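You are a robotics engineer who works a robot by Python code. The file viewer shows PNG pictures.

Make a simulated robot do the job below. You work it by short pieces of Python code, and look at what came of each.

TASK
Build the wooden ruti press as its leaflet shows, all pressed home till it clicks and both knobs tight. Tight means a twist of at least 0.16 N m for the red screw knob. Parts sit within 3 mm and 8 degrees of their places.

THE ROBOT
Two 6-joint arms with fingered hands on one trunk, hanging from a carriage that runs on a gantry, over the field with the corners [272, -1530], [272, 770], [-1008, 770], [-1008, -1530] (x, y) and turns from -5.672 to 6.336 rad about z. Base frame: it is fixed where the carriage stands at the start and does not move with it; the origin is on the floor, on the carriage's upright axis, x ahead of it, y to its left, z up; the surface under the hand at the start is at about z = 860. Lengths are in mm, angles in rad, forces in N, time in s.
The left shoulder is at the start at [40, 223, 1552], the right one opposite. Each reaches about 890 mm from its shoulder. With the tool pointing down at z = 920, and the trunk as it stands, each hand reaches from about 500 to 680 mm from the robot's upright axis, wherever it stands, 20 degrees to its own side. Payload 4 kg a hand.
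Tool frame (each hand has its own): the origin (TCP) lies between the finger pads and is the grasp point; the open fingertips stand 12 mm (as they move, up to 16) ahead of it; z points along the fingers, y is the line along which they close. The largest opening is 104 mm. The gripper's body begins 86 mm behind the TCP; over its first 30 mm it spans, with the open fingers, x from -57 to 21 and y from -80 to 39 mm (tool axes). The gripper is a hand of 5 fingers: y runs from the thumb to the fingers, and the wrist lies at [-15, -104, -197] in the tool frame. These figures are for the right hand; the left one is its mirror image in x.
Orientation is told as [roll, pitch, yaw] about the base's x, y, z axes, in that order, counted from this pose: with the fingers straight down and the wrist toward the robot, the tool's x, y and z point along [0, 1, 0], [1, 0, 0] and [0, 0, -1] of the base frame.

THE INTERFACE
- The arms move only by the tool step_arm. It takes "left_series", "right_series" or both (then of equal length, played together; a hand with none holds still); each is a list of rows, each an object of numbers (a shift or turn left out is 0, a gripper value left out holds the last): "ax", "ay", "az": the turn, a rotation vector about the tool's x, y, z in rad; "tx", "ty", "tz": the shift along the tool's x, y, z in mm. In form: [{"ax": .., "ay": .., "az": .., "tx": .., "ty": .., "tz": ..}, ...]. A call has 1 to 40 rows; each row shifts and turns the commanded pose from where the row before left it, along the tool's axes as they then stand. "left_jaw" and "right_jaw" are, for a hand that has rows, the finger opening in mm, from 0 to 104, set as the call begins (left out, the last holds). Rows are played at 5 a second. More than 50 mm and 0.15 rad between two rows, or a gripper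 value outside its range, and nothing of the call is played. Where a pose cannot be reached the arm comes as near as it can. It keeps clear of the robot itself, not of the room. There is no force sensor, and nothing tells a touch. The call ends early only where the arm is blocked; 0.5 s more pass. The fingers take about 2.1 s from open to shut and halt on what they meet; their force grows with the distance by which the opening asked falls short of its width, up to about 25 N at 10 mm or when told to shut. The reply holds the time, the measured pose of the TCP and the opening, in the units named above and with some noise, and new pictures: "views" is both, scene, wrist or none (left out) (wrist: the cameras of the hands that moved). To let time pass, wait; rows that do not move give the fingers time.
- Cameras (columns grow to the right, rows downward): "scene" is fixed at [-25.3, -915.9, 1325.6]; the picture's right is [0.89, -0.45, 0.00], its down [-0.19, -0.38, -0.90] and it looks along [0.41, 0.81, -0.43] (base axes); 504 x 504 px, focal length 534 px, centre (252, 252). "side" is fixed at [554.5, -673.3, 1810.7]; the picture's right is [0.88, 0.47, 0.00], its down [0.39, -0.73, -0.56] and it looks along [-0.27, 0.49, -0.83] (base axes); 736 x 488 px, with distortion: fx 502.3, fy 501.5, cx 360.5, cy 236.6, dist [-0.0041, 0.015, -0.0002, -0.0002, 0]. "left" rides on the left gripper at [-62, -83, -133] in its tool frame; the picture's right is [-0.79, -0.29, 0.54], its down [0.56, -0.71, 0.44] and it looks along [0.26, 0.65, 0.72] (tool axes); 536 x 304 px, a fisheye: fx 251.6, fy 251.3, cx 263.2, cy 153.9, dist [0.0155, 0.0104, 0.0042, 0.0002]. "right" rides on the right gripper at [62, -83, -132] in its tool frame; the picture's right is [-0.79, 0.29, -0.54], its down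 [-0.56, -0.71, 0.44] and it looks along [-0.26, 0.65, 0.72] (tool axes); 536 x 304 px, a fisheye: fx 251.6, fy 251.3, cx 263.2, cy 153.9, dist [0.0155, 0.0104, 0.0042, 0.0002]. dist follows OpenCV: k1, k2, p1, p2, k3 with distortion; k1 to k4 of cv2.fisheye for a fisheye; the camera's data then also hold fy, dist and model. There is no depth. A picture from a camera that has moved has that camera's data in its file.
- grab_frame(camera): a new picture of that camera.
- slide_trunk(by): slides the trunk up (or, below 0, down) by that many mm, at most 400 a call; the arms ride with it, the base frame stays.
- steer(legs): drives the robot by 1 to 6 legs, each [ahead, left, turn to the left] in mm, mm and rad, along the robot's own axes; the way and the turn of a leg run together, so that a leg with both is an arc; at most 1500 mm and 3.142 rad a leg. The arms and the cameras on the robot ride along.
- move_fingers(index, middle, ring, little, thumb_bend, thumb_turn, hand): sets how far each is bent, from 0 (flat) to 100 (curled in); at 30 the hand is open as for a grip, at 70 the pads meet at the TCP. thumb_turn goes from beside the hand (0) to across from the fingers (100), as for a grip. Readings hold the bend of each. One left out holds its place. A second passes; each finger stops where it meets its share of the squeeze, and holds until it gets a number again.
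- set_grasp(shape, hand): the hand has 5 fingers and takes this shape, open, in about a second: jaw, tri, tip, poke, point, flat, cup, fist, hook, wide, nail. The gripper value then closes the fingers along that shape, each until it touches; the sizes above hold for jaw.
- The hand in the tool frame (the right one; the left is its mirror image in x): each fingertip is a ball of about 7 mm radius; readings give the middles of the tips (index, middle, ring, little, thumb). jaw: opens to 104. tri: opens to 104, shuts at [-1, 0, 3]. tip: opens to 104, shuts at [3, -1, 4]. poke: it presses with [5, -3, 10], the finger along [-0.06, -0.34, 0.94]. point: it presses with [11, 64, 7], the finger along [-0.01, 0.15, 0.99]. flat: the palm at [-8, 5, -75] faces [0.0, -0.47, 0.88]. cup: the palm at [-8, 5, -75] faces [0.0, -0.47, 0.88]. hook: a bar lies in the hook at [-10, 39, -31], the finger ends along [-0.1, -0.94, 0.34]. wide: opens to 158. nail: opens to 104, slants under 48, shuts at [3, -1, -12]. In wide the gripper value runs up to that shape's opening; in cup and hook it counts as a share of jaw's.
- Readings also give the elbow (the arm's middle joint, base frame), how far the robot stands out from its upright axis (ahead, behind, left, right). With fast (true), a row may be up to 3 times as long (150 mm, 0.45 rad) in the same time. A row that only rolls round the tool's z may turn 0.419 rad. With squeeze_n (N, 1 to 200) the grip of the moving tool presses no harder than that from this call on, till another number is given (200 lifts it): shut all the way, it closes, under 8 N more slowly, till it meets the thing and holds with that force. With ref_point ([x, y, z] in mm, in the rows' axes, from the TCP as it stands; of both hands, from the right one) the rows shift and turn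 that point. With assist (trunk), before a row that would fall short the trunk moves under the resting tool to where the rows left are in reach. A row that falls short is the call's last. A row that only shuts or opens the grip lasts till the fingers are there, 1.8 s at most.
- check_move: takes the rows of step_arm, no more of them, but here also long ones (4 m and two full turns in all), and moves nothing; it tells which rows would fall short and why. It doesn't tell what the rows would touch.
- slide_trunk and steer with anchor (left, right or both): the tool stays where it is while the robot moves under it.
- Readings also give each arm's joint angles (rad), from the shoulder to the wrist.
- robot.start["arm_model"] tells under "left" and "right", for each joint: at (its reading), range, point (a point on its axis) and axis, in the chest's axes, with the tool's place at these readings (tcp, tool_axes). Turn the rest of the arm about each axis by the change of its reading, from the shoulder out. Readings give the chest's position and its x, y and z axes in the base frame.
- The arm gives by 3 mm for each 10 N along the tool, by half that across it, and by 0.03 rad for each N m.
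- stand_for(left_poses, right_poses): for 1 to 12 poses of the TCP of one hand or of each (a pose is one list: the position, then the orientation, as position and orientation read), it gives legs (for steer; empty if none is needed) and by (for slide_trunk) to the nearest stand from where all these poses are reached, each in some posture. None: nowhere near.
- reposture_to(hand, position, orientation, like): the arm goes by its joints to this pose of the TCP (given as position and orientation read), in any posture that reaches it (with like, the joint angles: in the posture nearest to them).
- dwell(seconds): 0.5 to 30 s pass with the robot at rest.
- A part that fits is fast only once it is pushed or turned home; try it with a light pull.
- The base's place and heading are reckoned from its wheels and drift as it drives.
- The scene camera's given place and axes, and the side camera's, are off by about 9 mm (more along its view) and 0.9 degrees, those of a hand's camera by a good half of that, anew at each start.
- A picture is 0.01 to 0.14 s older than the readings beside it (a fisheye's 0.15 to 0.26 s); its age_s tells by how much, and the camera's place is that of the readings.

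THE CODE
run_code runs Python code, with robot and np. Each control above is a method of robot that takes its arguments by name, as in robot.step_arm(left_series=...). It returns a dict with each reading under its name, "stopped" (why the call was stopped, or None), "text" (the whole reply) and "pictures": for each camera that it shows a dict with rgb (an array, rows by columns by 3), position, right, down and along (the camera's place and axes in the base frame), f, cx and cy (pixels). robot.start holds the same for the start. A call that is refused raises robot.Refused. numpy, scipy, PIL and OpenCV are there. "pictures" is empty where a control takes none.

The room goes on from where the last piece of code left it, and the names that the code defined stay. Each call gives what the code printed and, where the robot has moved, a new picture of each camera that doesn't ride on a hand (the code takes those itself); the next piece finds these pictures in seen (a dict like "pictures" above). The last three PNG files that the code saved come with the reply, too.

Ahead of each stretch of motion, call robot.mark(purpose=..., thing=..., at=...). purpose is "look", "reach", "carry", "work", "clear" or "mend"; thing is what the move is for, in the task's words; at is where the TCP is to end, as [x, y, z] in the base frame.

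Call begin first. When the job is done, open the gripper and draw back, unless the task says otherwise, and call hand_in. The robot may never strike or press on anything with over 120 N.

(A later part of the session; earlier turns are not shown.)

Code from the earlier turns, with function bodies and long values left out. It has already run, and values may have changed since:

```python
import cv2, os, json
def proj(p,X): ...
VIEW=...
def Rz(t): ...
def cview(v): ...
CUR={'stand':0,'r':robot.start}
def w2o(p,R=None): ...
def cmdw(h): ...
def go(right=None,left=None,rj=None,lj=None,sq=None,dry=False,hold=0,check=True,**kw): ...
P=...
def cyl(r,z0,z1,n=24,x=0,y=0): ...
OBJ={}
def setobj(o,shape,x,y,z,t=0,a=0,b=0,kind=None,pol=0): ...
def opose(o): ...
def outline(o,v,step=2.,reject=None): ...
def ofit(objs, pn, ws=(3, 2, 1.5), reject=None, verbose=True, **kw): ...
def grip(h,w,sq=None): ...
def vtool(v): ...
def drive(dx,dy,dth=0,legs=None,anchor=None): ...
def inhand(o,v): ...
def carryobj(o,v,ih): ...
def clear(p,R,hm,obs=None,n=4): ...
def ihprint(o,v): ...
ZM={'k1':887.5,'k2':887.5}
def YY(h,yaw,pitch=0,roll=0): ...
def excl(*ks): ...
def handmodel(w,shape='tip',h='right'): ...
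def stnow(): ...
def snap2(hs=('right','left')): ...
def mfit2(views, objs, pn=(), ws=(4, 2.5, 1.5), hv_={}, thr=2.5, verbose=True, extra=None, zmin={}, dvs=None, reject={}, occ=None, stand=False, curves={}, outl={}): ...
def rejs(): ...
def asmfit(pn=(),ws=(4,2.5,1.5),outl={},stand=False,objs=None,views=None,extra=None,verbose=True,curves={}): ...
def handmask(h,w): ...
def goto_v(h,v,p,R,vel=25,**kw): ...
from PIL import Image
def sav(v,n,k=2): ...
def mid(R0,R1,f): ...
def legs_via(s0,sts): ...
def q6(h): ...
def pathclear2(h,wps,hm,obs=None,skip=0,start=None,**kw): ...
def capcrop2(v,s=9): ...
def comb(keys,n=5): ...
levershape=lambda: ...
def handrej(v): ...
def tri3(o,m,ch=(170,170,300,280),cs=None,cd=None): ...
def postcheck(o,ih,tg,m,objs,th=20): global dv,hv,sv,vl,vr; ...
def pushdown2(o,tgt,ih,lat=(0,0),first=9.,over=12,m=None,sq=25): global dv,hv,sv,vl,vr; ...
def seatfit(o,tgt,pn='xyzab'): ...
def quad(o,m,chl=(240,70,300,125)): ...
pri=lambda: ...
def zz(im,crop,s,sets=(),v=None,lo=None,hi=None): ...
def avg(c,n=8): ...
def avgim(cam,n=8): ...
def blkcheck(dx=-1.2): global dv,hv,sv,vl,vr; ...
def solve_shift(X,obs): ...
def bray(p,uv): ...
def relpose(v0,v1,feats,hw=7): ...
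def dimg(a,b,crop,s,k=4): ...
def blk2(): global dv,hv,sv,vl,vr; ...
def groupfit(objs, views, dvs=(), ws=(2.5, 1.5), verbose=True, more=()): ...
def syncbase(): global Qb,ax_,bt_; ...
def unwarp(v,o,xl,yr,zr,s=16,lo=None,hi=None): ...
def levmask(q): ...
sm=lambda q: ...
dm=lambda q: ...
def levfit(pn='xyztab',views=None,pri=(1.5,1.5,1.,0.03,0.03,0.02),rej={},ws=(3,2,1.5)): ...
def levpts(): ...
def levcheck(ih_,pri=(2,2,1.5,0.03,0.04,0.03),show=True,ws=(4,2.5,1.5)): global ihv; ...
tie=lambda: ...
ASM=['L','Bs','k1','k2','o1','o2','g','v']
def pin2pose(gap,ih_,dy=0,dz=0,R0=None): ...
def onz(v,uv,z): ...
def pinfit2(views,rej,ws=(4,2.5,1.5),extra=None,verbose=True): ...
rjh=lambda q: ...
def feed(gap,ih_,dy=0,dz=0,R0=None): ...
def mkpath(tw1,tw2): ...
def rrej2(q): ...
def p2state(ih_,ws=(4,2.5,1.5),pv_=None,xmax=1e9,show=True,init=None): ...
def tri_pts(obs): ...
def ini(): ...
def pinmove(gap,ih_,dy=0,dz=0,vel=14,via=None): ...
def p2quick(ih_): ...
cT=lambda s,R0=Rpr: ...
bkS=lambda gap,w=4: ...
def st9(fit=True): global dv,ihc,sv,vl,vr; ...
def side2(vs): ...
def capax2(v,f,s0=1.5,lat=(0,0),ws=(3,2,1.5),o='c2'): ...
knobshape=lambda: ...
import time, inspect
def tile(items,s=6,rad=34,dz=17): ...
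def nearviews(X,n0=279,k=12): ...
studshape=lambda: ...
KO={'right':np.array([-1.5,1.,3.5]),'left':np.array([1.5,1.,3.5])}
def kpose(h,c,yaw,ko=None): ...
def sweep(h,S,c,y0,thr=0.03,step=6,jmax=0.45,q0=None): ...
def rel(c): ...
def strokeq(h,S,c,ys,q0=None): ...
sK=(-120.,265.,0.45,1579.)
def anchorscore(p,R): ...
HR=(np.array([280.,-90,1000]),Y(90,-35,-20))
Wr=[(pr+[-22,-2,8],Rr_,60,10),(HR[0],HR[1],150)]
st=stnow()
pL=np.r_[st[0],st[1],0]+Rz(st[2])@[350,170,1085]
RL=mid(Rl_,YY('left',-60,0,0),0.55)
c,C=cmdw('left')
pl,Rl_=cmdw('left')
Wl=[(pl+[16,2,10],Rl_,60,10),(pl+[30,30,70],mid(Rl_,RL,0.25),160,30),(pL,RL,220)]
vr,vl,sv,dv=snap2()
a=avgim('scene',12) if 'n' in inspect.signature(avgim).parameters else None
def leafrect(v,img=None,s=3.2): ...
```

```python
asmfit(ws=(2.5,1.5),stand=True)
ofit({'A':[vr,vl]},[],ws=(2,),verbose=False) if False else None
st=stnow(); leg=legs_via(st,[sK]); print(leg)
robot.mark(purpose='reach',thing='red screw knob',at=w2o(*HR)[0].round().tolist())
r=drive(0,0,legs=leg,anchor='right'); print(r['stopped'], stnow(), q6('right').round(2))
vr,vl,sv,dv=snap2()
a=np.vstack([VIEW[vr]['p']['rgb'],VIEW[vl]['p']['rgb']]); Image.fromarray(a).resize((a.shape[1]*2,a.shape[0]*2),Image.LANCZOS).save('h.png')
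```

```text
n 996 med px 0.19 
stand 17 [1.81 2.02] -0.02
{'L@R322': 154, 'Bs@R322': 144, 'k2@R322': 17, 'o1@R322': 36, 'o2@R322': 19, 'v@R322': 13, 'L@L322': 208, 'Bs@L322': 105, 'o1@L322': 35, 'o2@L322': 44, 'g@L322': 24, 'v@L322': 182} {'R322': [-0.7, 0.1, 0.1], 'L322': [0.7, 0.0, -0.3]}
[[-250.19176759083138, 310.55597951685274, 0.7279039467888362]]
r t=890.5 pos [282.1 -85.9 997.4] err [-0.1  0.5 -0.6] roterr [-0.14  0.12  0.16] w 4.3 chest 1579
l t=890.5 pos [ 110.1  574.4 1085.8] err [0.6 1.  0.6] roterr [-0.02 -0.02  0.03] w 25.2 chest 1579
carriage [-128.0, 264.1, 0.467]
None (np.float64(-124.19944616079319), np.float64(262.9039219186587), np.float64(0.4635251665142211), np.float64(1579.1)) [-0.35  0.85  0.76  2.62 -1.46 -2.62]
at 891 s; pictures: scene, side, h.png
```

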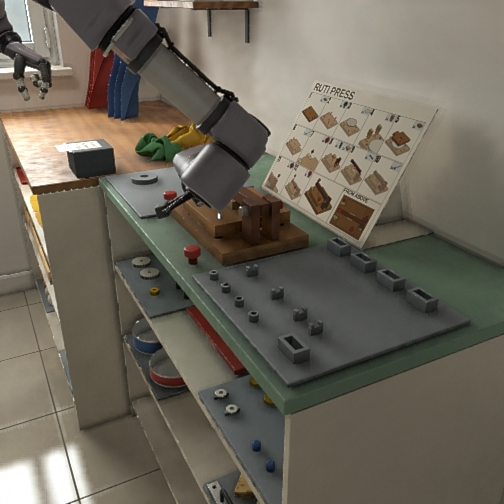

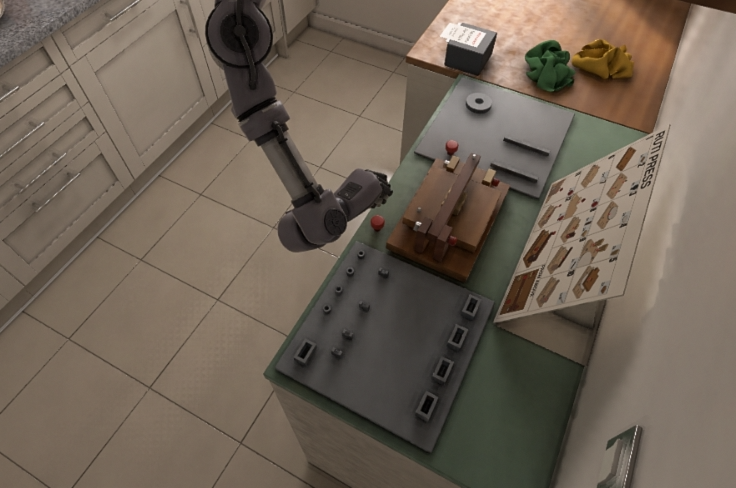

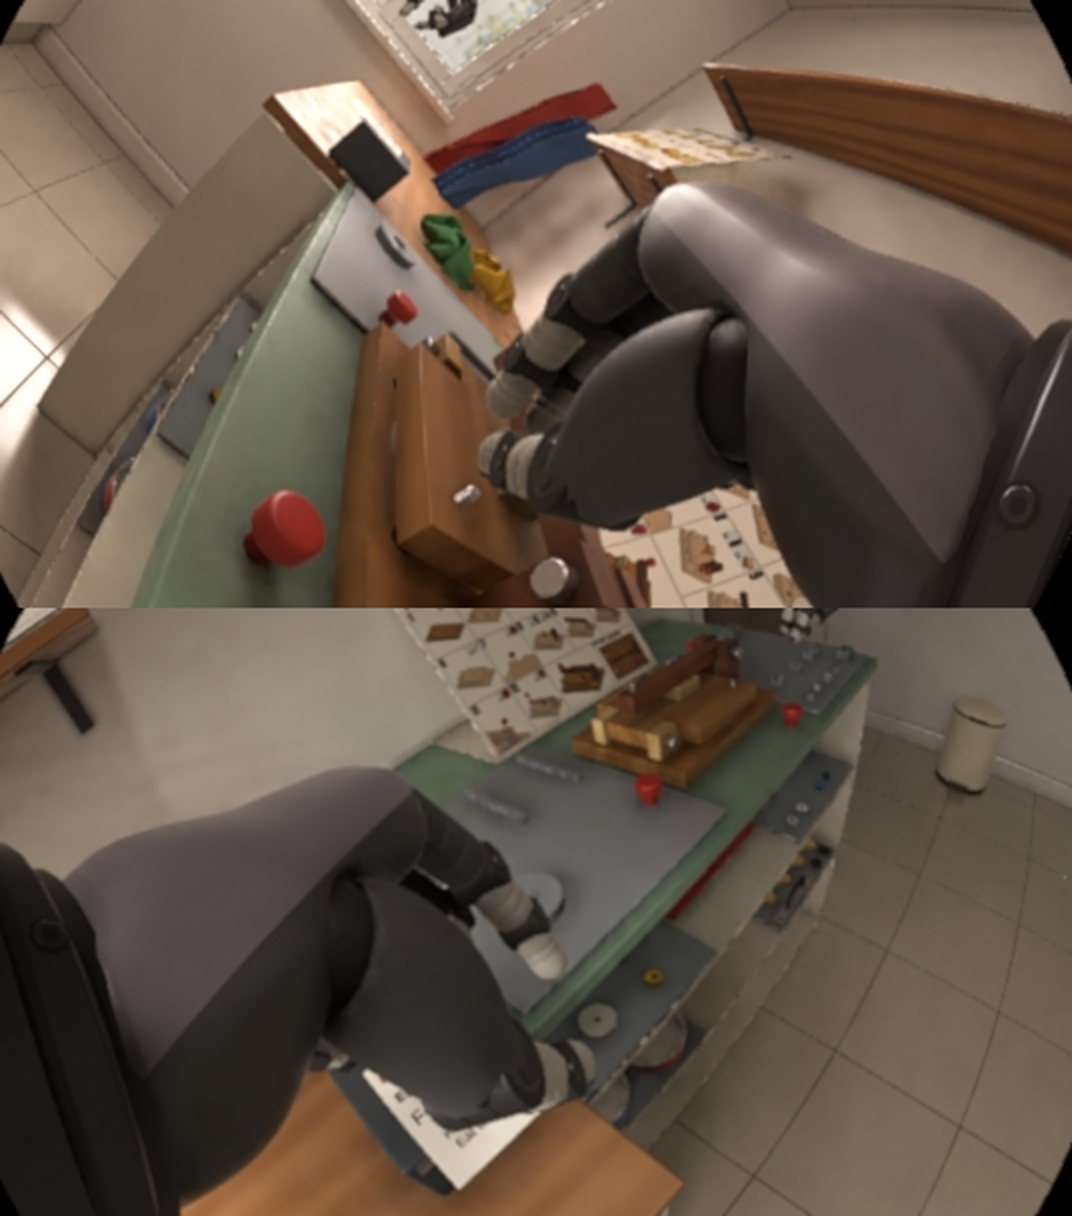

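```python
asmfit(ws=(8,5,3),stand=True,views=[vr],verbose=False); asmfit(ws=(2.5,1.5),stand=True,views=[vr])
print(stnow()); sK=stnow()
a0=[P['A.x'],P['A.y']]
ofit({'A':[vr]},['A.x','A.y'],ws=(4,2,1.5)); print(a0)
Image.fromarray(tile([('A',vr),('s1',vr),('Kb',vl),('Kb',vr)],s=6,rad=30,dz=12)).save('k.png')
cA=np.array([P['A.x'],P['A.y'],859.3+23.5])
hm=handmodel(50,'tri','right')
for yaw in(160,150):
    p,R=kpose('right',cA,yaw); print(yaw,clear(p,R,hm),clear(p,R,handmodel(30,'tri','right'),excl('knobA')))
    W_=[(p+[0,0,60],mid(cmdw('right')[1],R,0.85),200,25),(p+[0,0,28],R,120)]
    print(pathclear2('right',W_,hm)); go(right=W_,dry=True)
for nm,c in(('s1',np.array([P['s1.x'],P['s1.y'],919.1+23.5])),('s2',np.array([P['s2.x'],P['s2.y'],963+23.5]))):
    for w in(30,42,50):
        hm_=handmodel(w,'tri','right'); print(nm,w,min((min(clear(*kpose('right',c,y_),hm_,excl('knobA','stud2','stud3')).items(),key=lambda t:t[1])[::-1]+(y_,) for y_ in range(160,-141,-10))))
    s,jm,Qs_=strokeq('right',np.array([sK]),c,np.arange(160,-141,-10)); print(s,jm,Qs_[0],Qs_[-1])
```

```text
n 356 med px 0.27 
stand 18 [1.68 1.95] 0.02
{'L@R323': 146, 'Bs@R323': 119, 'k2@R323': 16, 'o1@R323': 35, 'o2@R323': 16, 'v@R323': 15} {'R323': [-0.0, -0.0, 1.3]}
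(np.float64(-124.50599997883698), np.float64(262.4661266017192), np.float64(0.46421796233974394), np.float64(1579.1))
n 63 med px 0.19 A.x=273.1(0.091) A.y=-68.7(0.11)
{'A@R323': 61}
[272.55258806260395, -69.60847499452376]
160 {'base': 1.1, 'knobA': 8.9, 'table': 14.7, 'lid': 22.2} {'base': 9.5, 'table': 14.7, 'lid': 22.2, 'pin2': 26.0}
{'knobA': (16.8, 79), 'base': (17.7, 79), 'lid': (26.8, 79), 'pin2': (40.9, 79), 'table': (42.7, 79)}
14 rows every row is in reach
right fingertips at the last pose, as now bent (base frame): [[260.0, -74.0, 910.0], [266.0, -59.0, 911.0], [286.0, -49.0, 970.0], [294.0, -35.0, 975.0], [280.0, -75.0, 911.0]]
150 {'base': 4.1, 'knobA': 9.0, 'table': 14.7, 'lid': 16.4} {'base': 11.8, 'table': 14.7, 'lid': 16.4, 'pin2': 26.5}
{'knobA': (16.9, 79), 'base': (19.0, 79), 'lid': (33.2, 79), 'table': (42.7, 79), 'stud2': (44.5, 79)}
13 rows every row is in reach
right fingertips at the last pose, as now bent (base frame): [[260.0, -72.0, 910.0], [268.0, -58.0, 911.0], [290.0, -52.0, 970.0], [300.0, -39.0, 976.0], [279.0, -76.0, 911.0]]
s1 30 (6.6, 'lever', -20)
s1 42 (3.3, 'o1', 130)
s1 50 (0.3, 'o1', 130)
[0.139] [0.346] [[ 0.228  0.485  0.93   0.811 -1.8   -2.647]] [[ 0.163  0.285  1.053  0.064 -1.84   2.768]]
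s2 30 (14.7, 'lever', -100)
s2 42 (14.7, 'lever', -100)
s2 50 (14.7, 'lever', -100)
[0.083] [0.225] [[ 0.501  0.243  0.855  0.611 -1.888 -2.466]] [[ 0.509  0.045  0.773 -0.128 -1.907  2.869]]
at 891 s; pictures: scene, side, k.png
```

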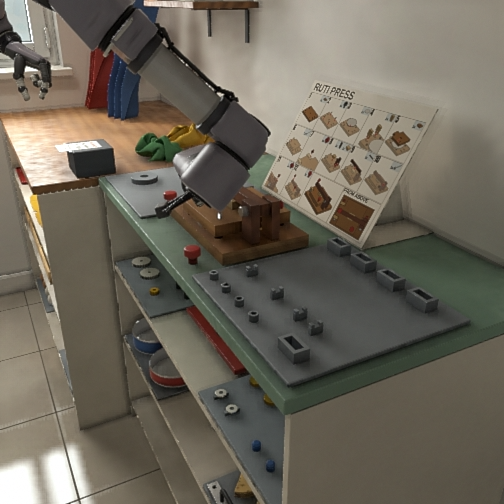

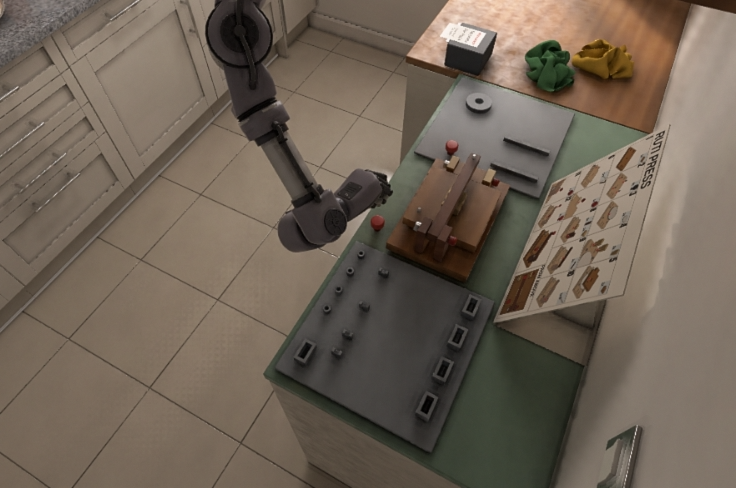

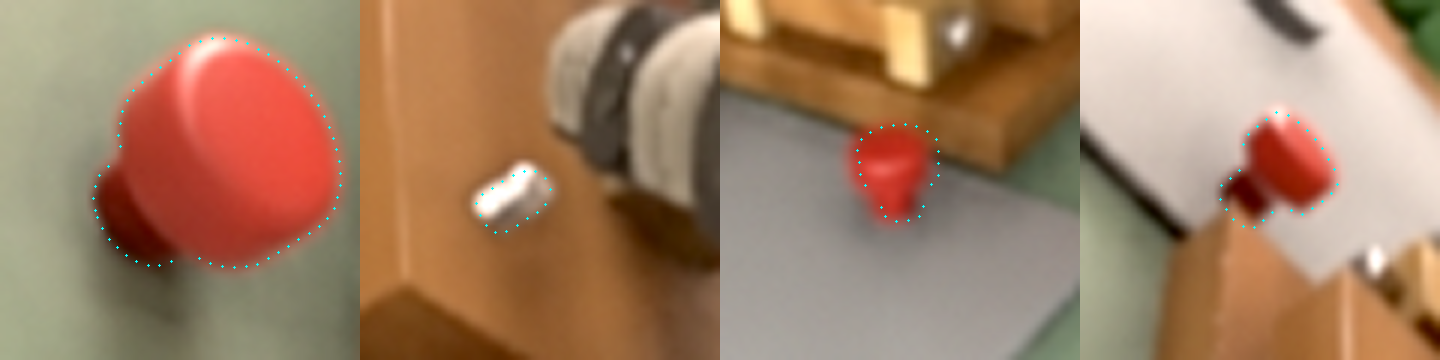

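```python
p,R=kpose('right',cA,150)
robot.mark(purpose='reach',thing='red screw knob',at=w2o(p,R)[0].round().tolist())
r=go(right=[(p+[0,0,60],mid(cmdw('right')[1],R,0.85),200,25),(p+[0,0,26],R,120)],rj=44)
vr,vl,sv,dv=snap2(); sav(vr,'h.png')
print(r['right_fingertips'])
asmfit(ws=(2.5,1.5),views=[vr])
a0=[P['A.x'],P['A.y']]
ofit({'A':[vr]},['A.x','A.y'],ws=(4,2,1.5),reject=rejs()); print(a0)
Image.fromarray(tile([('A',vr),('s1',vr)],s=6,rad=45,dz=16)).save('k.png')
```

```text
r t=894.0 pos [272.8 -69.3 911.4] err [-0.4  1.2 -0.9] roterr [-0.2   0.11  0.25] w 41.5 chest 1579
[[8.6, 28.4, 3.6], [-9.3, 29.1, 3.7], [-26.5, -7.8, -55.9], [-42.1, -9.6, -61.7], [0.1, -29.8, 3.0]]
n 119 med px 0.43 
{'L@R324': 58, 'Bs@R324': 55} {'R324': [-0.7, -0.4, 1.4]}
n 24 med px 0.13 A.x=273.9(0.13) A.y=-69.2(0.14)
{'A@R324': 22}
[273.10590705166663, -68.71159977416266]
at 894 s; pictures: scene, side, h.png
```

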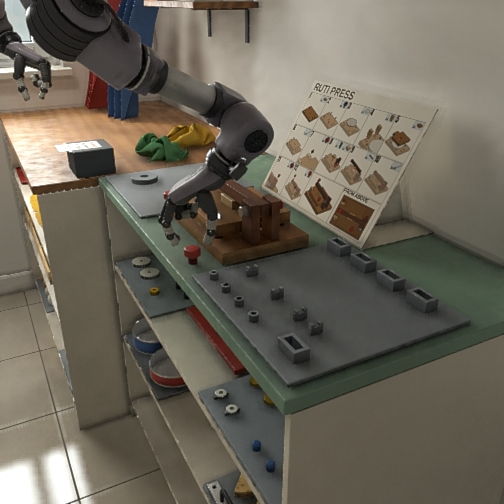

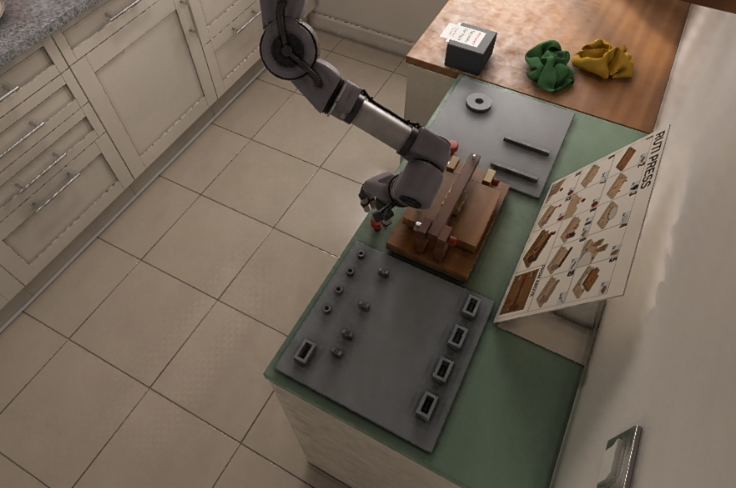

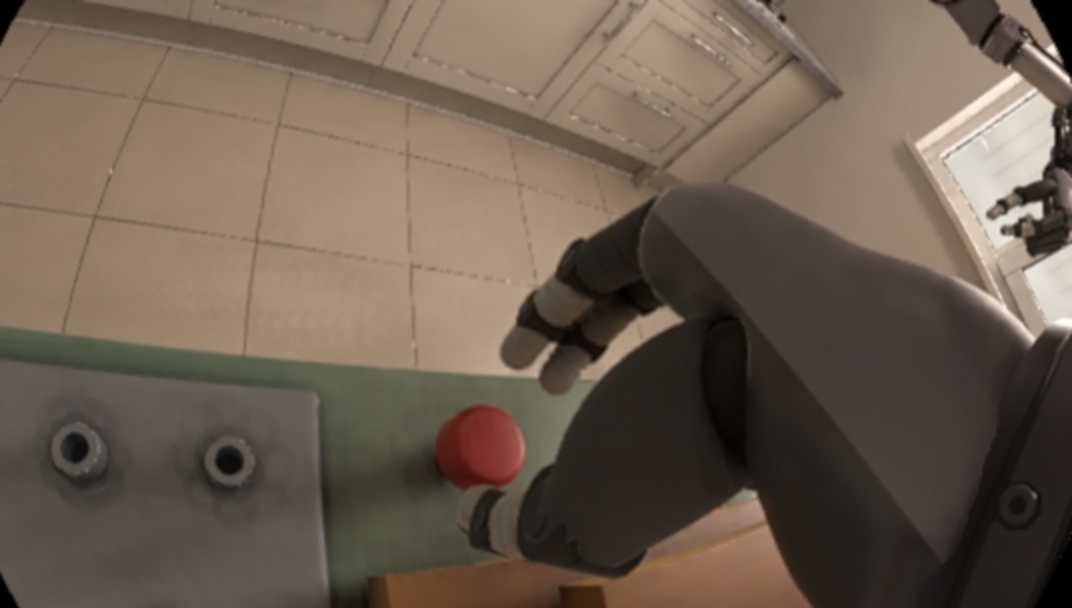

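```python
KO['right']=np.array([-0.9,0.5,3.5])
cA=np.array([P['A.x'],P['A.y'],859.3+24.0]); p,R=kpose('right',cA,150)
print(vtool(vr)[0],p)
goto_v('right',vr,p,R,vel=60)
r=grip('right',0,12); print(r['right_fingertips'])
vr,vl,sv,dv=snap2(); sav(vr,'h.png')
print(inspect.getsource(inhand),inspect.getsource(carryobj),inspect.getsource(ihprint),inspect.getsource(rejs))
```

```text
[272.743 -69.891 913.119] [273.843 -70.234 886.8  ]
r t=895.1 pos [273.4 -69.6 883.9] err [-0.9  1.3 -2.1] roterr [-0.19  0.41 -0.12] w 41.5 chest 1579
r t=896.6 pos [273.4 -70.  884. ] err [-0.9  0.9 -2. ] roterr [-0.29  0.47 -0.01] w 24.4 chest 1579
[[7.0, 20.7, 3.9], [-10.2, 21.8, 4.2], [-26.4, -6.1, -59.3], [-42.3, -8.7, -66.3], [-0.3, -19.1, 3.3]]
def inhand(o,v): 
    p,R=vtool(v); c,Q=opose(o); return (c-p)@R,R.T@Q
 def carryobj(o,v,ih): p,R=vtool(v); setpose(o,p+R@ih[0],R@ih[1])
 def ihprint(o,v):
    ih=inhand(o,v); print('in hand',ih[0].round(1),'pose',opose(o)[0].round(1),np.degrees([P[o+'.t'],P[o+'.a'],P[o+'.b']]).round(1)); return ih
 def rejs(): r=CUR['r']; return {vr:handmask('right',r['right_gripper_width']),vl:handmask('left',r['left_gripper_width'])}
at 897 s; pictures: scene, side, h.png
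```

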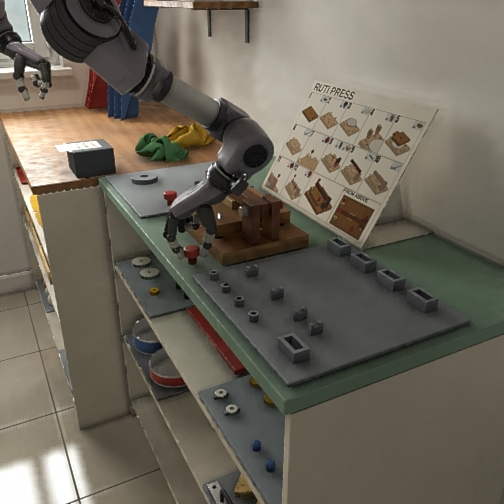

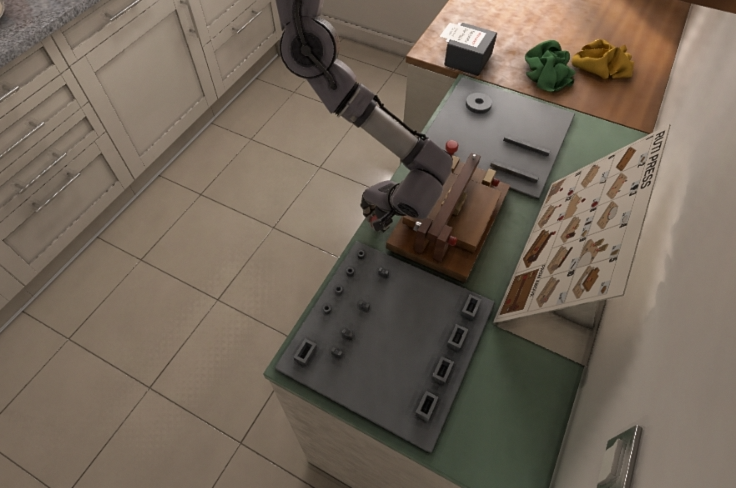

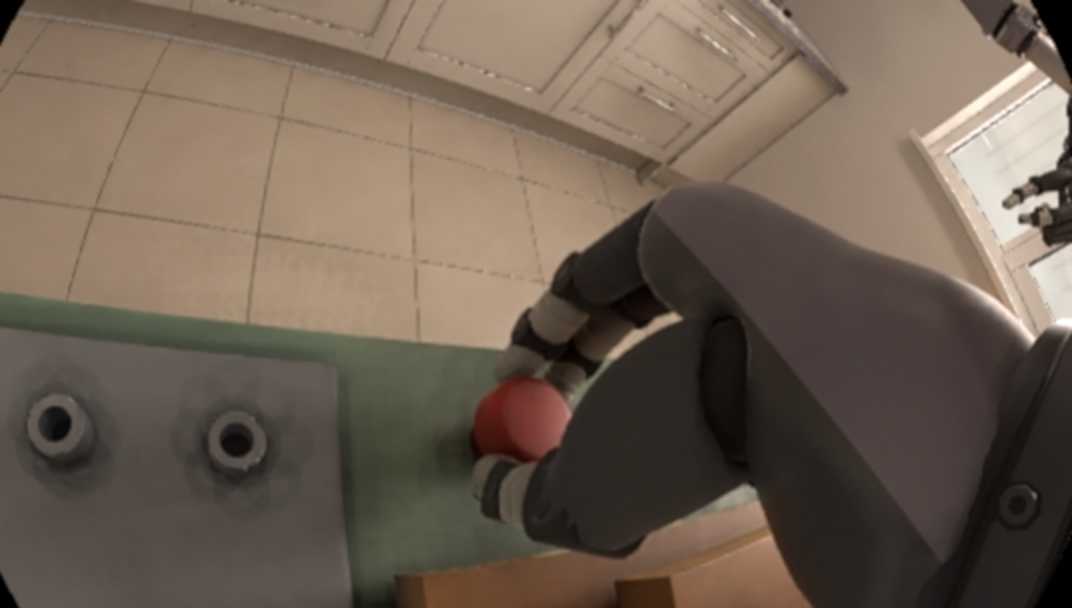

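```python
def tipcircle():
    T=np.array(CUR['r']['right_fingertips'])[[0,1,4]]; A_=2*(T[1:,:2]-T[0,:2]); b=(T[1:,:2]**2).sum(1)-(T[0,:2]**2).sum(); c=np.linalg.solve(A_,b); return c.round(1),np.linalg.norm(T[0,:2]-c).round(1)
print(tipcircle())
def redmask(v):
    im=VIEW[v]['p']['rgb'].astype(float); return (im[...,0]>1.45*im[...,1])&(im[...,0]>1.45*im[...,2])
def kview(o,v,s=10,rad=36,dz=18,extra=()):
    c,Q_=opose(o); uv=proj(cview(v),np.array([c+Q_@[0,0,dz]]))[0].round().astype(int); crop=(uv[0]-rad,uv[1]-rad,uv[0]+rad,uv[1]+rad)
    top=cyl(P['Kr']-2,P['Kh'],P['Kh'])@Q_.T+c
    im=VIEW[v]['p']['rgb']; return np.hstack([zz(im,crop,s),zz(im,crop,s,[(outline(o,v,step=2.)()[0],(0,255,255)),(top,(255,255,0))]+list(extra),v)])
ofit({'A':[vr]},['A.x','A.y'],ws=(3,2,1.5),reject=rejs())
ih=ihprint('A',vr)
Image.fromarray(kview('A',vr)).save('k.png')
```

```text
(array([-2.8,  1.9]), np.float64(21.2))
n 5 med px 0.01 A.x=271.4(1.6) A.y=-67.0(0.42)
{'A@R325': 3}
in hand [-2.1  2.7 25.7] pose [271.4 -67.  859.3] [0. 0. 0.]
at 897 s; pictures: k.png
```

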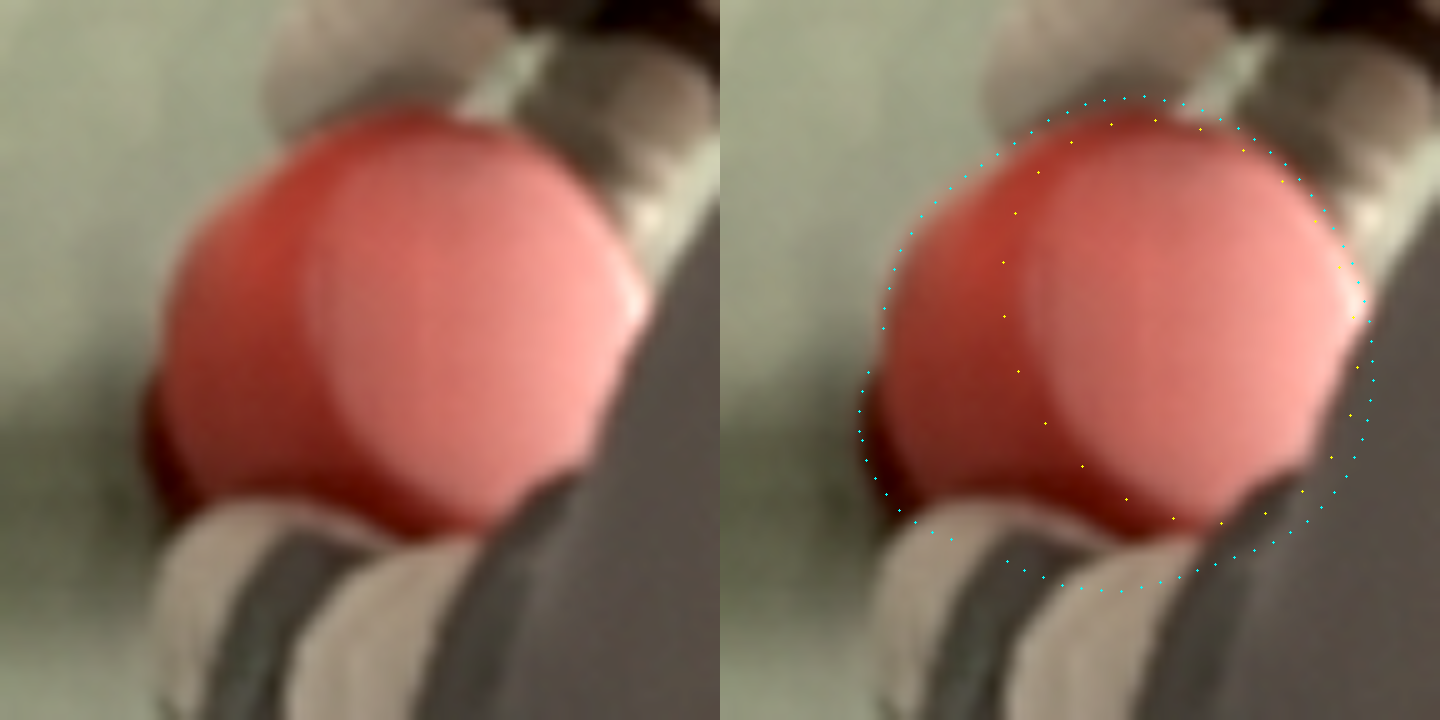

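```python
P.update(Kr=15.7,Kh=31.5,Kz=16,Ks=8.5,Kc=3.,Kd=2.)
knobshape=lambda:[cyl(P['Ks'],0,P['Kz']),np.vstack([cyl(P['Kr']-P['Kc'],P['Kh'],P['Kh']),cyl(P['Kr']-0.29*P['Kc'],P['Kh']-0.29*P['Kc'],P['Kh']-0.29*P['Kc']),cyl(P['Kr'],P['Kz']+P['Kd'],P['Kh']-P['Kc']),cyl(P['Kr']-P['Kd'],P['Kz'],P['Kz'])])]
for o in('A','Kb'): OBJ[o]=(knobshape,0,None)
# shape from single close views, each with its own place
keepA=[P['A.x'],P['A.y']]
vs_=['R321','R305','R294','R291','R323','R324']; names=[]
for v in vs_: setobj('A'+v,knobshape,273,-69.3,859.3); names+=['A'+v+'.x','A'+v+'.y']
def rj324(q): return q[1]>238
ofit({'A'+v:[v] for v in vs_},names+['Kr','Kh','Kz','Ks','Kc'],ws=(3,2,1.5),reject={'R324':rj324})
Image.fromarray(tile([('A'+v,v) for v in vs_],s=5,rad=38)).save('k.png')
def rjthumb(q): return q[1]>224 or q[0]>284-(q[1]-200)*0.42
ofit({'A':[vr]},['A.x','A.y'],ws=(3,2,1.5),reject={vr:rjthumb}); ih=ihprint('A',vr)
Image.fromarray(kview('A',vr)).save('k2.png')
```

```text
n 426 med px 0.16 AR321.x=273.5(0.091) AR321.y=-68.1(0.15) AR305.x=274.6(0.11) AR305.y=-67.5(0.14) AR294.x=272.5(0.062) AR294.y=-69.6(0.07) AR291.x=272.7(0.077) AR291.y=-69.0(0.12) AR323.x=273.0(0.11) AR323.y=-68.9(0.15) AR324.x=273.6(0.096) AR324.y=-68.8(0.12) Kr=15.7(0.04) Kh=31.3(0.24) Kz=16.0(0.17) Ks=8.52(0.088) Kc=2.07(0.41)
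{'AR321@R321': 90, 'AR305@R305': 79, 'AR294@R294': 77, 'AR291@R291': 55, 'AR323@R323': 61, 'AR324@R324': 47}
n 39 med px 0.19 A.x=272.3(0.085) A.y=-67.2(0.093)
{'A@R325': 37}
in hand [-2.4  1.9 25.7] pose [272.3 -67.2 859.3] [0. 0. 0.]
at 897 s; pictures: k.png, k2.png
```

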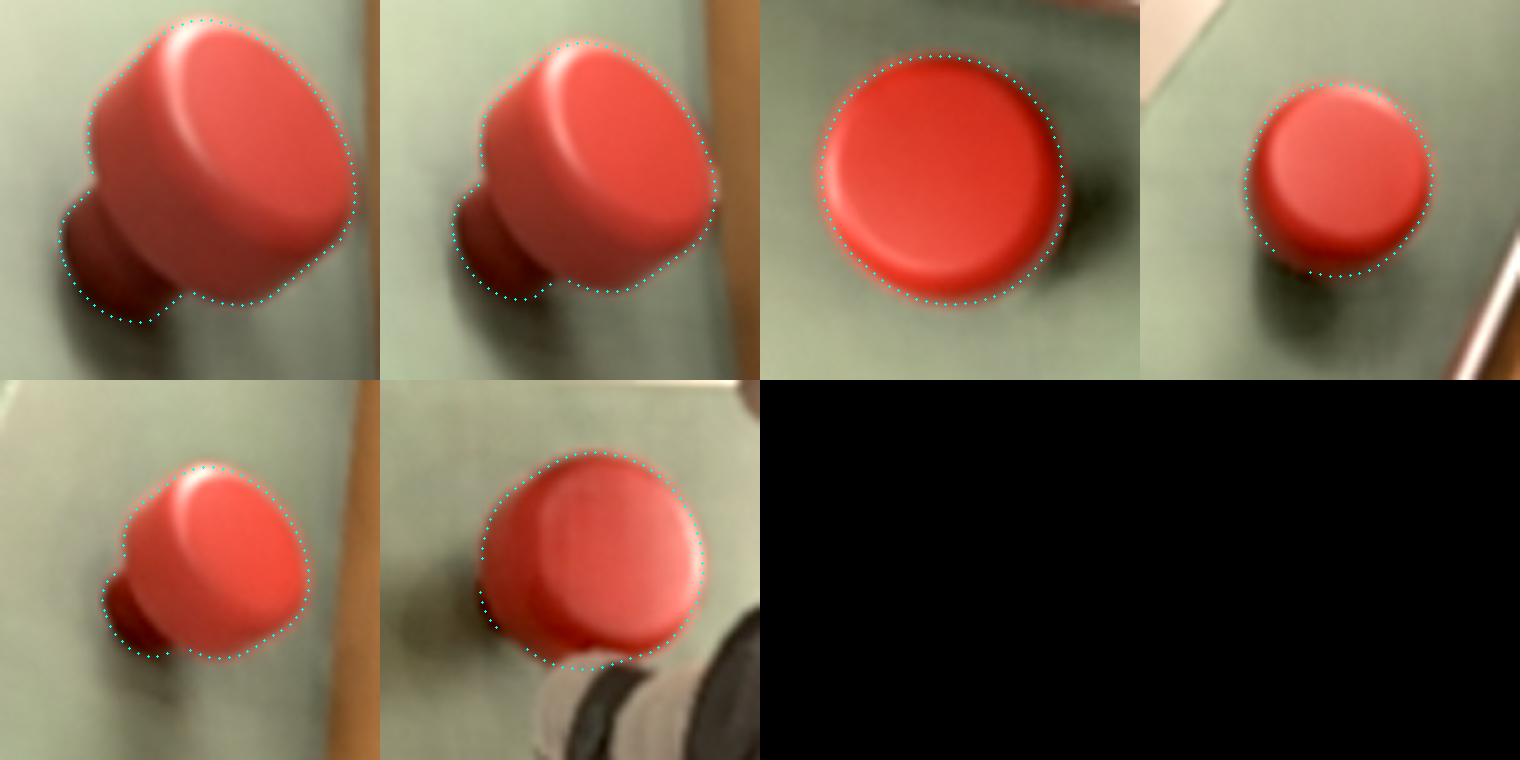

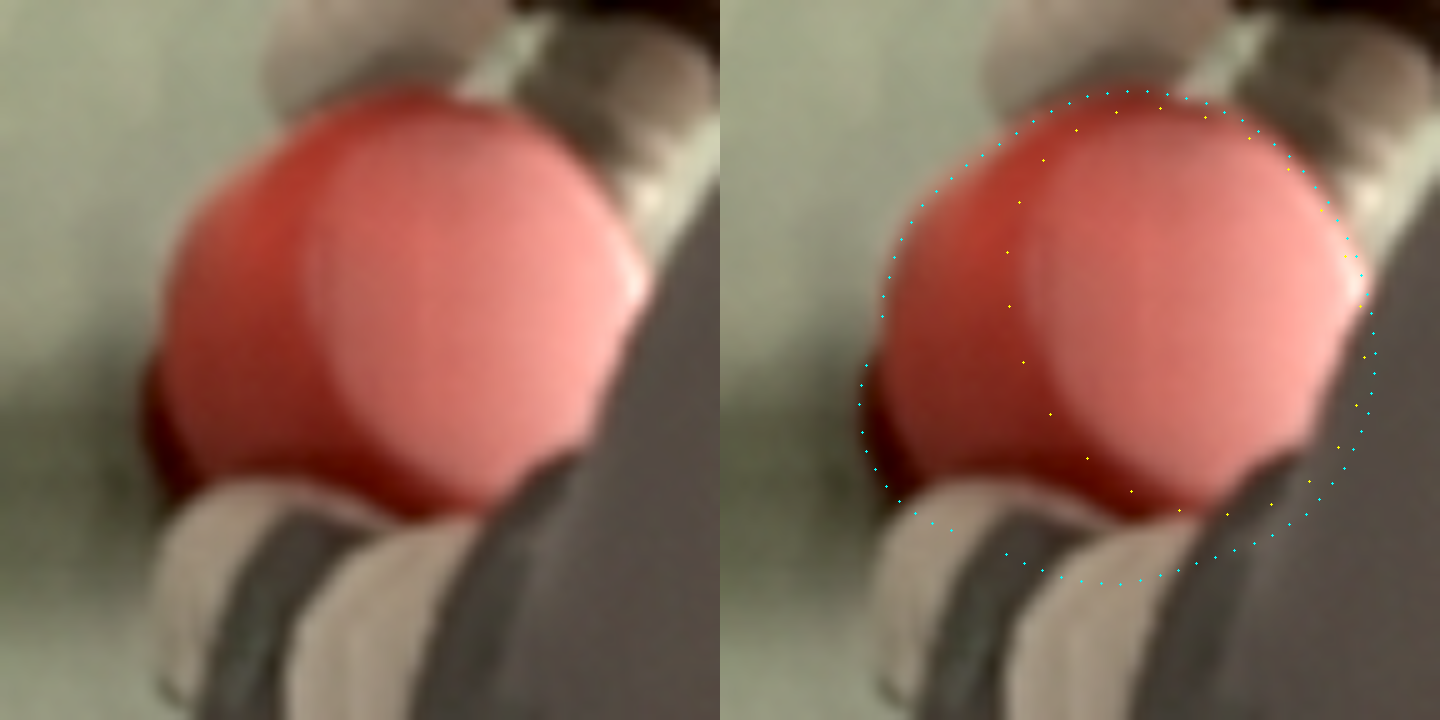

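```python
ihA=ih; kb=ihA[0].copy()   # knob foot in the tool frame
def withknob(w,kb):
    X,Rr=handmodel(w,'tri','right'); X2=np.array([kb+[0,0,-8],kb+[0,0,-23]]); return np.vstack([X,X2]),np.r_[Rr,11.5,17]
s1=opose('s1')[0]
p0,R0=cmdw('right'); pv,Rv=vtool(vr); off=p0-pv
pT,RT=kpose('right',s1+[0,0,12+14],150,kb); 
W_=[(p0+[0,0,70],R0,120,25),(pT+off*[1,1,0]+[-25,-12,14],R0,160,25),(pT+off*[1,1,0],R0,80)]
print(pT,off,pathclear2('right',W_,withknob(25,kb),excl('knobA','table'),skip=2))
robot.mark(purpose='carry',thing='red screw knob',at=w2o(pT-[0,0,20],RT)[0].round().tolist())
r=go(right=W_); print(r['right_fingertips'],tipcircle())
vr,vl,sv,dv=snap2(); sav(vr,'h.png')
```

```text
[351.904 -26.422 971.092] [ 1.554 -0.747  0.96 ] {'stud2': (10.9, 79), 'base': (12.8, 2), 'lid': (16.2, 2), 'o1': (18.9, 74), 'lever': (19.6, 79)}
r t=898.9 pos [351.2 -26.9 970.6] err [-2.3  0.3 -0.5] roterr [-0.29  0.47 -0.12] w 22.9 chest 1579
[[7.0, 18.5, 3.5], [-9.6, 19.4, 4.0], [-26.5, -3.9, -66.0], [-43.2, -6.6, -71.2], [1.4, -19.0, 3.6]] (array([-2.3,  0.7]), np.float64(20.1))
at 899 s; pictures: scene, side, h.png
```

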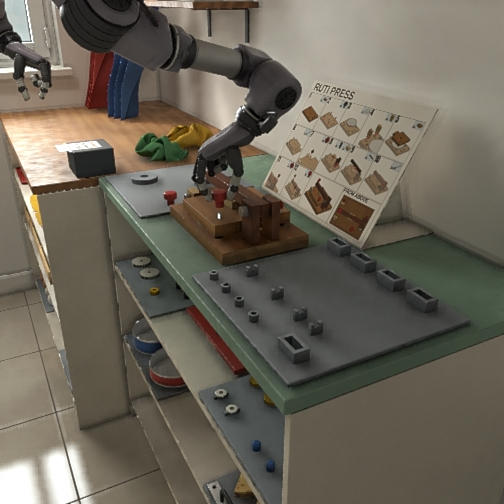

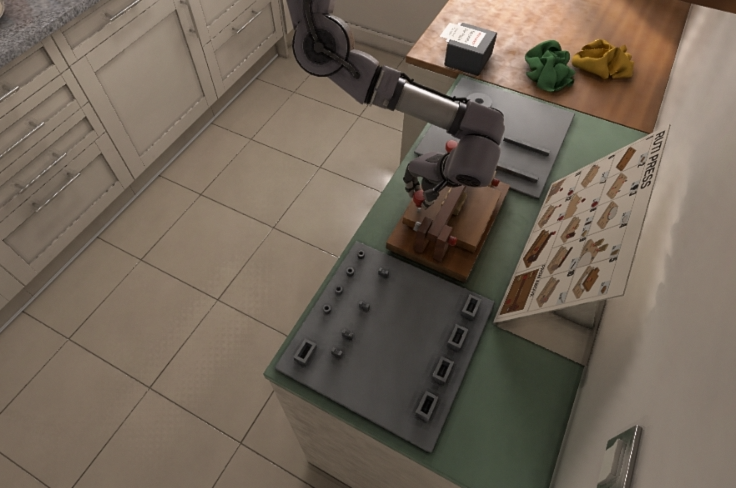

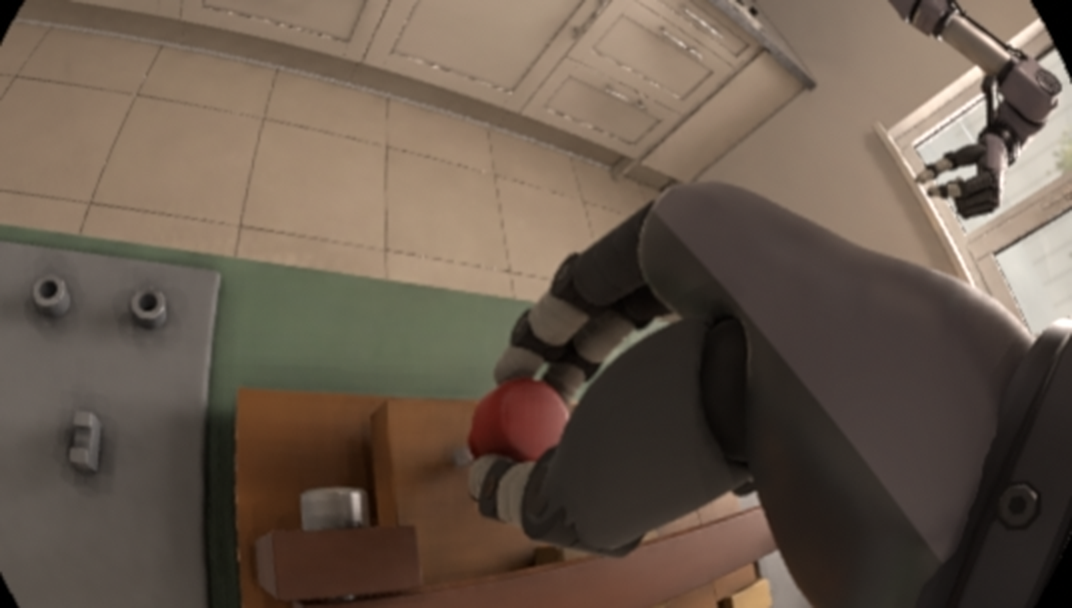

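```python
def rjk(v):
    m=handmask('right',CUR['r']['right_gripper_width']); return lambda q: m(q) or (228<q[0]<290 and 180<q[1]<240)
mfit2([vr],ASM,[],ws=(4,2.5,1.5),hv_={'right':vr,'left':vl},zmin=ZM,stand=False,reject={vr:rjk(vr)},outl={},extra=None,verbose=True,curves={})
carryobj('A',vr,ihA); print(opose('A')[0])
def ihprior(o,v,ih0,sz=0.7,sa=0.05,sxy=1.0,hd=22):
    def f():
        a,M=inhand(o,v); c=a+M@[0,0,hd]; c0=ih0[0]+ih0[1]@[0,0,hd]
        return np.r_[(c-c0)/[sxy,sxy,sz],(M[:2,2]-ih0[1][:2,2])/sa]
    return f
ofit({'A':[vr]},['A.x','A.y','A.z','A.a','A.b'],ws=(3,2,1.5),reject={vr:rjthumb},extra=ihprior('A',vr,ihA,sxy=0.7)); ih=ihprint('A',vr); print(ih[1][:,2], ih[0]+ih[1]@[0,0,22])
Image.fromarray(kview('A',vr,s=9,rad=42,dz=8,extra=[(outline('s1',vr)()[0],(0,255,0))])).save('k2.png')
a=avgim('scene',10); uv=proj(cview(sv),np.array([s1+[0,0,30]]))[0].round().astype(int); crop=(uv[0]-22,uv[1]-24,uv[0]+22,uv[1]+24)
Image.fromarray(np.hstack([zz(a,crop,14),zz(a,crop,14,[(outline('s1',sv,1.)()[0],(0,255,0)),(outline('A',sv,1.)()[0],(0,255,255))],sv)])).save('k3.png')
```

```text
n 518 med px 0.24 
{'L@R326': 92, 'Bs@R326': 126, 'k1@R326': 14, 'o1@R326': 94, 'v@R326': 186} {'R326': [-0.8, -0.4, -1.1]}
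[349.582 -22.752 943.204]
n 47 med px 0.12 A.x=350.1(0.52) A.y=-23.3(0.36) A.z=943.1(0.5) A.a=-0.00213(0.012) A.b=0.0051(0.021)
{'A@R326': 37}
in hand [-2.1  1.2 25.8] pose [350.1 -23.3 943.1] [-0.2 -0.1  0.3]
[ 0.001 -0.004 -1.   ] [-2.099  1.058  3.831]
at 899 s; pictures: k2.png, k3.png
```

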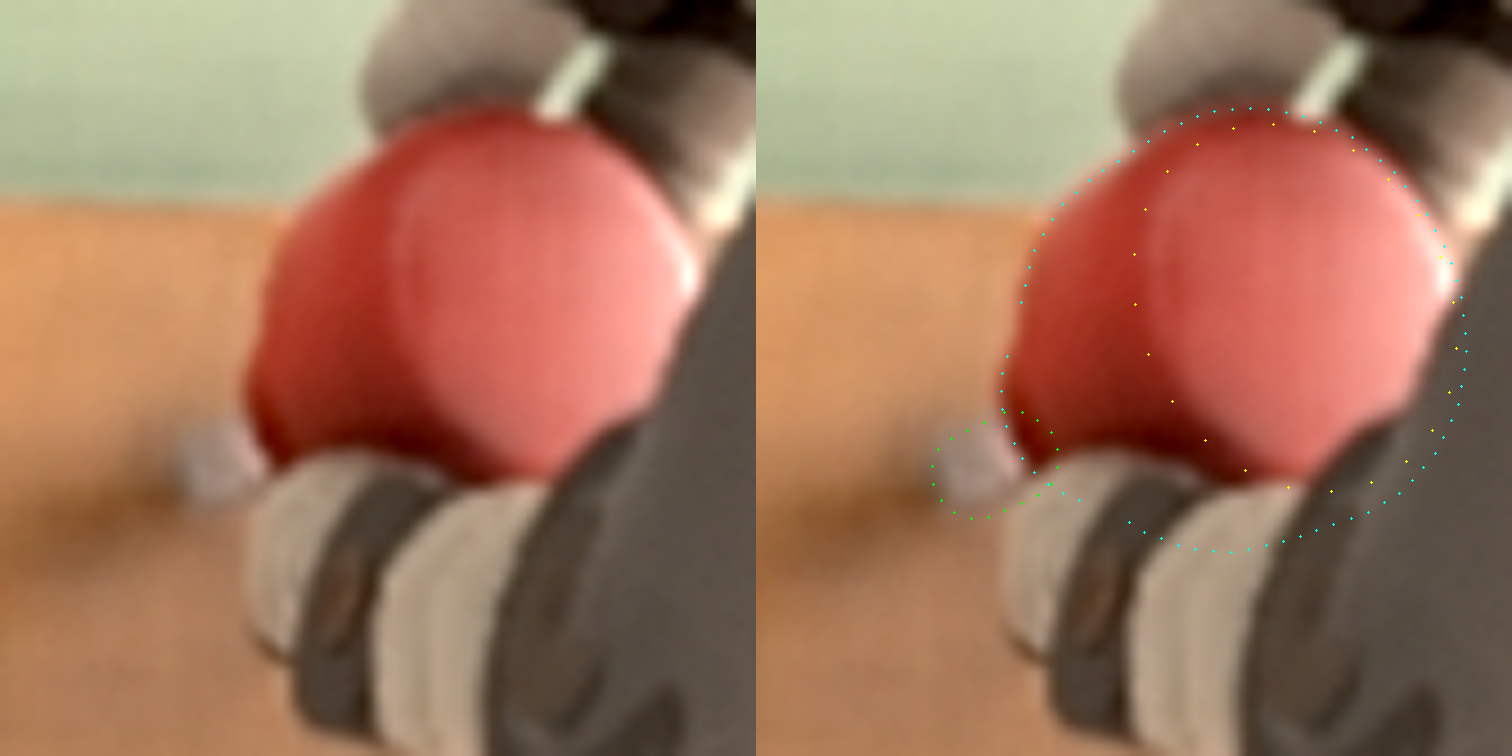

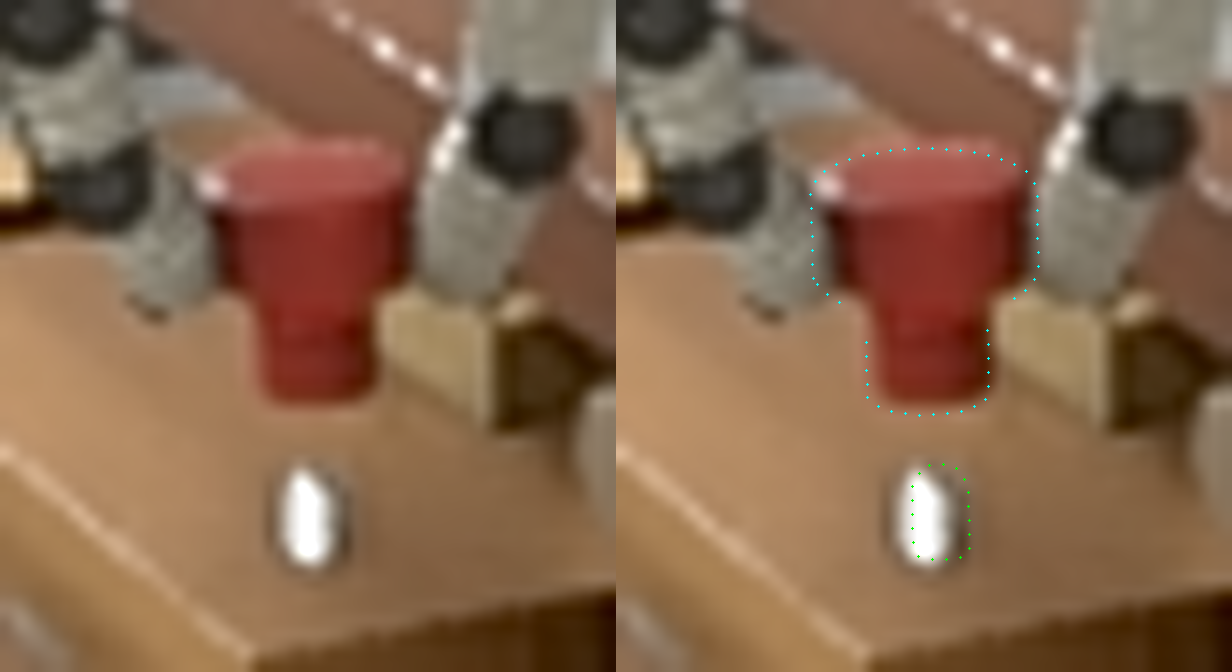

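```python
def hprof(img,v,c,z0,z1,half=16,step=0.25):
    p=cview(v); d=c-p['position']; u=np.array([d[1],-d[0],0]); u/=np.linalg.norm(u)
    xs=np.arange(-half,half+.01,step); zs=np.linspace(z0,z1,7); X=c+xs[None,:,None]*u+zs[:,None,None]*np.array([0,0,1.]); U=proj(p,X).astype(np.float32)
    return xs,cv2.remap(img.astype(np.float32),U[...,0],U[...,1],cv2.INTER_CUBIC).mean(0),u
def edges2(xs,f,lv=0.5):
    # f: ~1 inside, ~0 outside
    i=np.where(f>lv)[0]; a,b=i[0],i[-1]
    return np.interp(lv,[f[a-1],f[a]],[xs[a-1],xs[a]]),np.interp(lv,[f[b+1],f[b]],[xs[b+1],xs[b]])
def chroma(pr): return (pr[:,0]-pr[:,2])/(pr.sum(1)+1e-6)
xs,pr,u=hprof(a,sv,s1,3,8); print('u',u.round(2))
print('stud'); print(np.c_[xs,pr,chroma(pr)*100][36:93:4].round(0).astype(int).T)
xs,pr,u=hprof(a,sv,s1,943.1-919.1+0,943.1-919.1+4,half=16)
print('stem'); print(np.c_[xs,pr][12:117:4].round(0).astype(int).T)
xs,pr,u=hprof(a,sv,s1,943.1-919.1+28,943.1-919.1+30,half=22)
print('top'); print(np.c_[xs,pr][4:177:4].round(0).astype(int).T)
P0=dict(P)
ofit({'s1':[vr]},['s1.x','s1.y'],ws=(2,1.5),reject={vr:lambda q:q[0]>233}); print((opose('A')[0]-opose('s1')[0]).round(2),(opose('A')[0]-opose('s1')[0])@u)
s1v=opose('s1')[0]; P['s1.x'],P['s1.y']=P0['s1.x'],P0['s1.y']
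```

```text
u [ 0.92 -0.4   0.  ]
stud
[[ -7  -6  -5  -4  -3  -2  -1   0   1   2   3   4   5   6   7]
 [ 76  90 144 217 268 270 221 148  83  66  59  67  74  75  77]
 [ 60  78 137 214 267 269 219 145  77  57  47  53  56  55  55]
 [ 47  67 130 211 266 265 213 138  69  48  36  40  40  38  37]
 [ 16  10   3   1   0   1   1   2   6  10  16  17  20  22  23]]
stem
[[-13 -12 -11 -10  -9  -8  -7  -6  -5  -4  -3  -2  -1   0   1   2   3   4   5   6   7   8   9  10  11  12  13]
 [ 99 101 103 101  95  86  78  74  75  74  74  73  71  70  67  64  60  55  52  49  52  65  78  80  81  84  88]
 [ 72  72  72  66  57  43  33  26  26  25  25  25  25  24  23  22  20  18  18  18  25  41  56  59  61  65  69]
 [ 50  51  53  49  42  31  22  17  18  18  18  18  18  18  17  15  13  11   9   8  12  26  38  40  40  42  45]]
top
[[-21 -20 -19 -18 -17 -16 -15 -14 -13 -12 -11 -10  -9  -8  -7  -6  -5  -4  -3  -2  -1   0   1   2   3   4   5   6   7   8   9  10  11  12  13  14  15  16  17  18  19  20  21  22]
 [ 74  69  61  54  65  87 106 112 106  93  89  93  95  97  97  97  97  98  98  99  98  98  98  98  97  96  94  91  89  84  79  69  61  54  54  74  98 102  92  84  79  77  79  85]
 [ 71  65  56  48  56  76  89  91  78  60  52  52  51  51  49  47  46  46  45  45  44  44  43  43  43  43  42  40  39  36  33  27  23  23  29  57  86  95  86  80  75  73  75  81]
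 [ 64  58  49  41  51  70  85  87  75  56  47  47  46  46  44  42  41  41  40  39  39  38  38  38  38  37  36  34  34  31  28  22  18  17  23  50  78  86  77  70  66  63  65  72]]
n 6 med px 0.09 s1.x=350.9(0.33) s1.y=-22.2(0.26)
{'s1@R326': 4}
[-0.85 -1.17 23.71] -0.3018445650668717
at 899 s; pictures: none, as the robot has not moved
```

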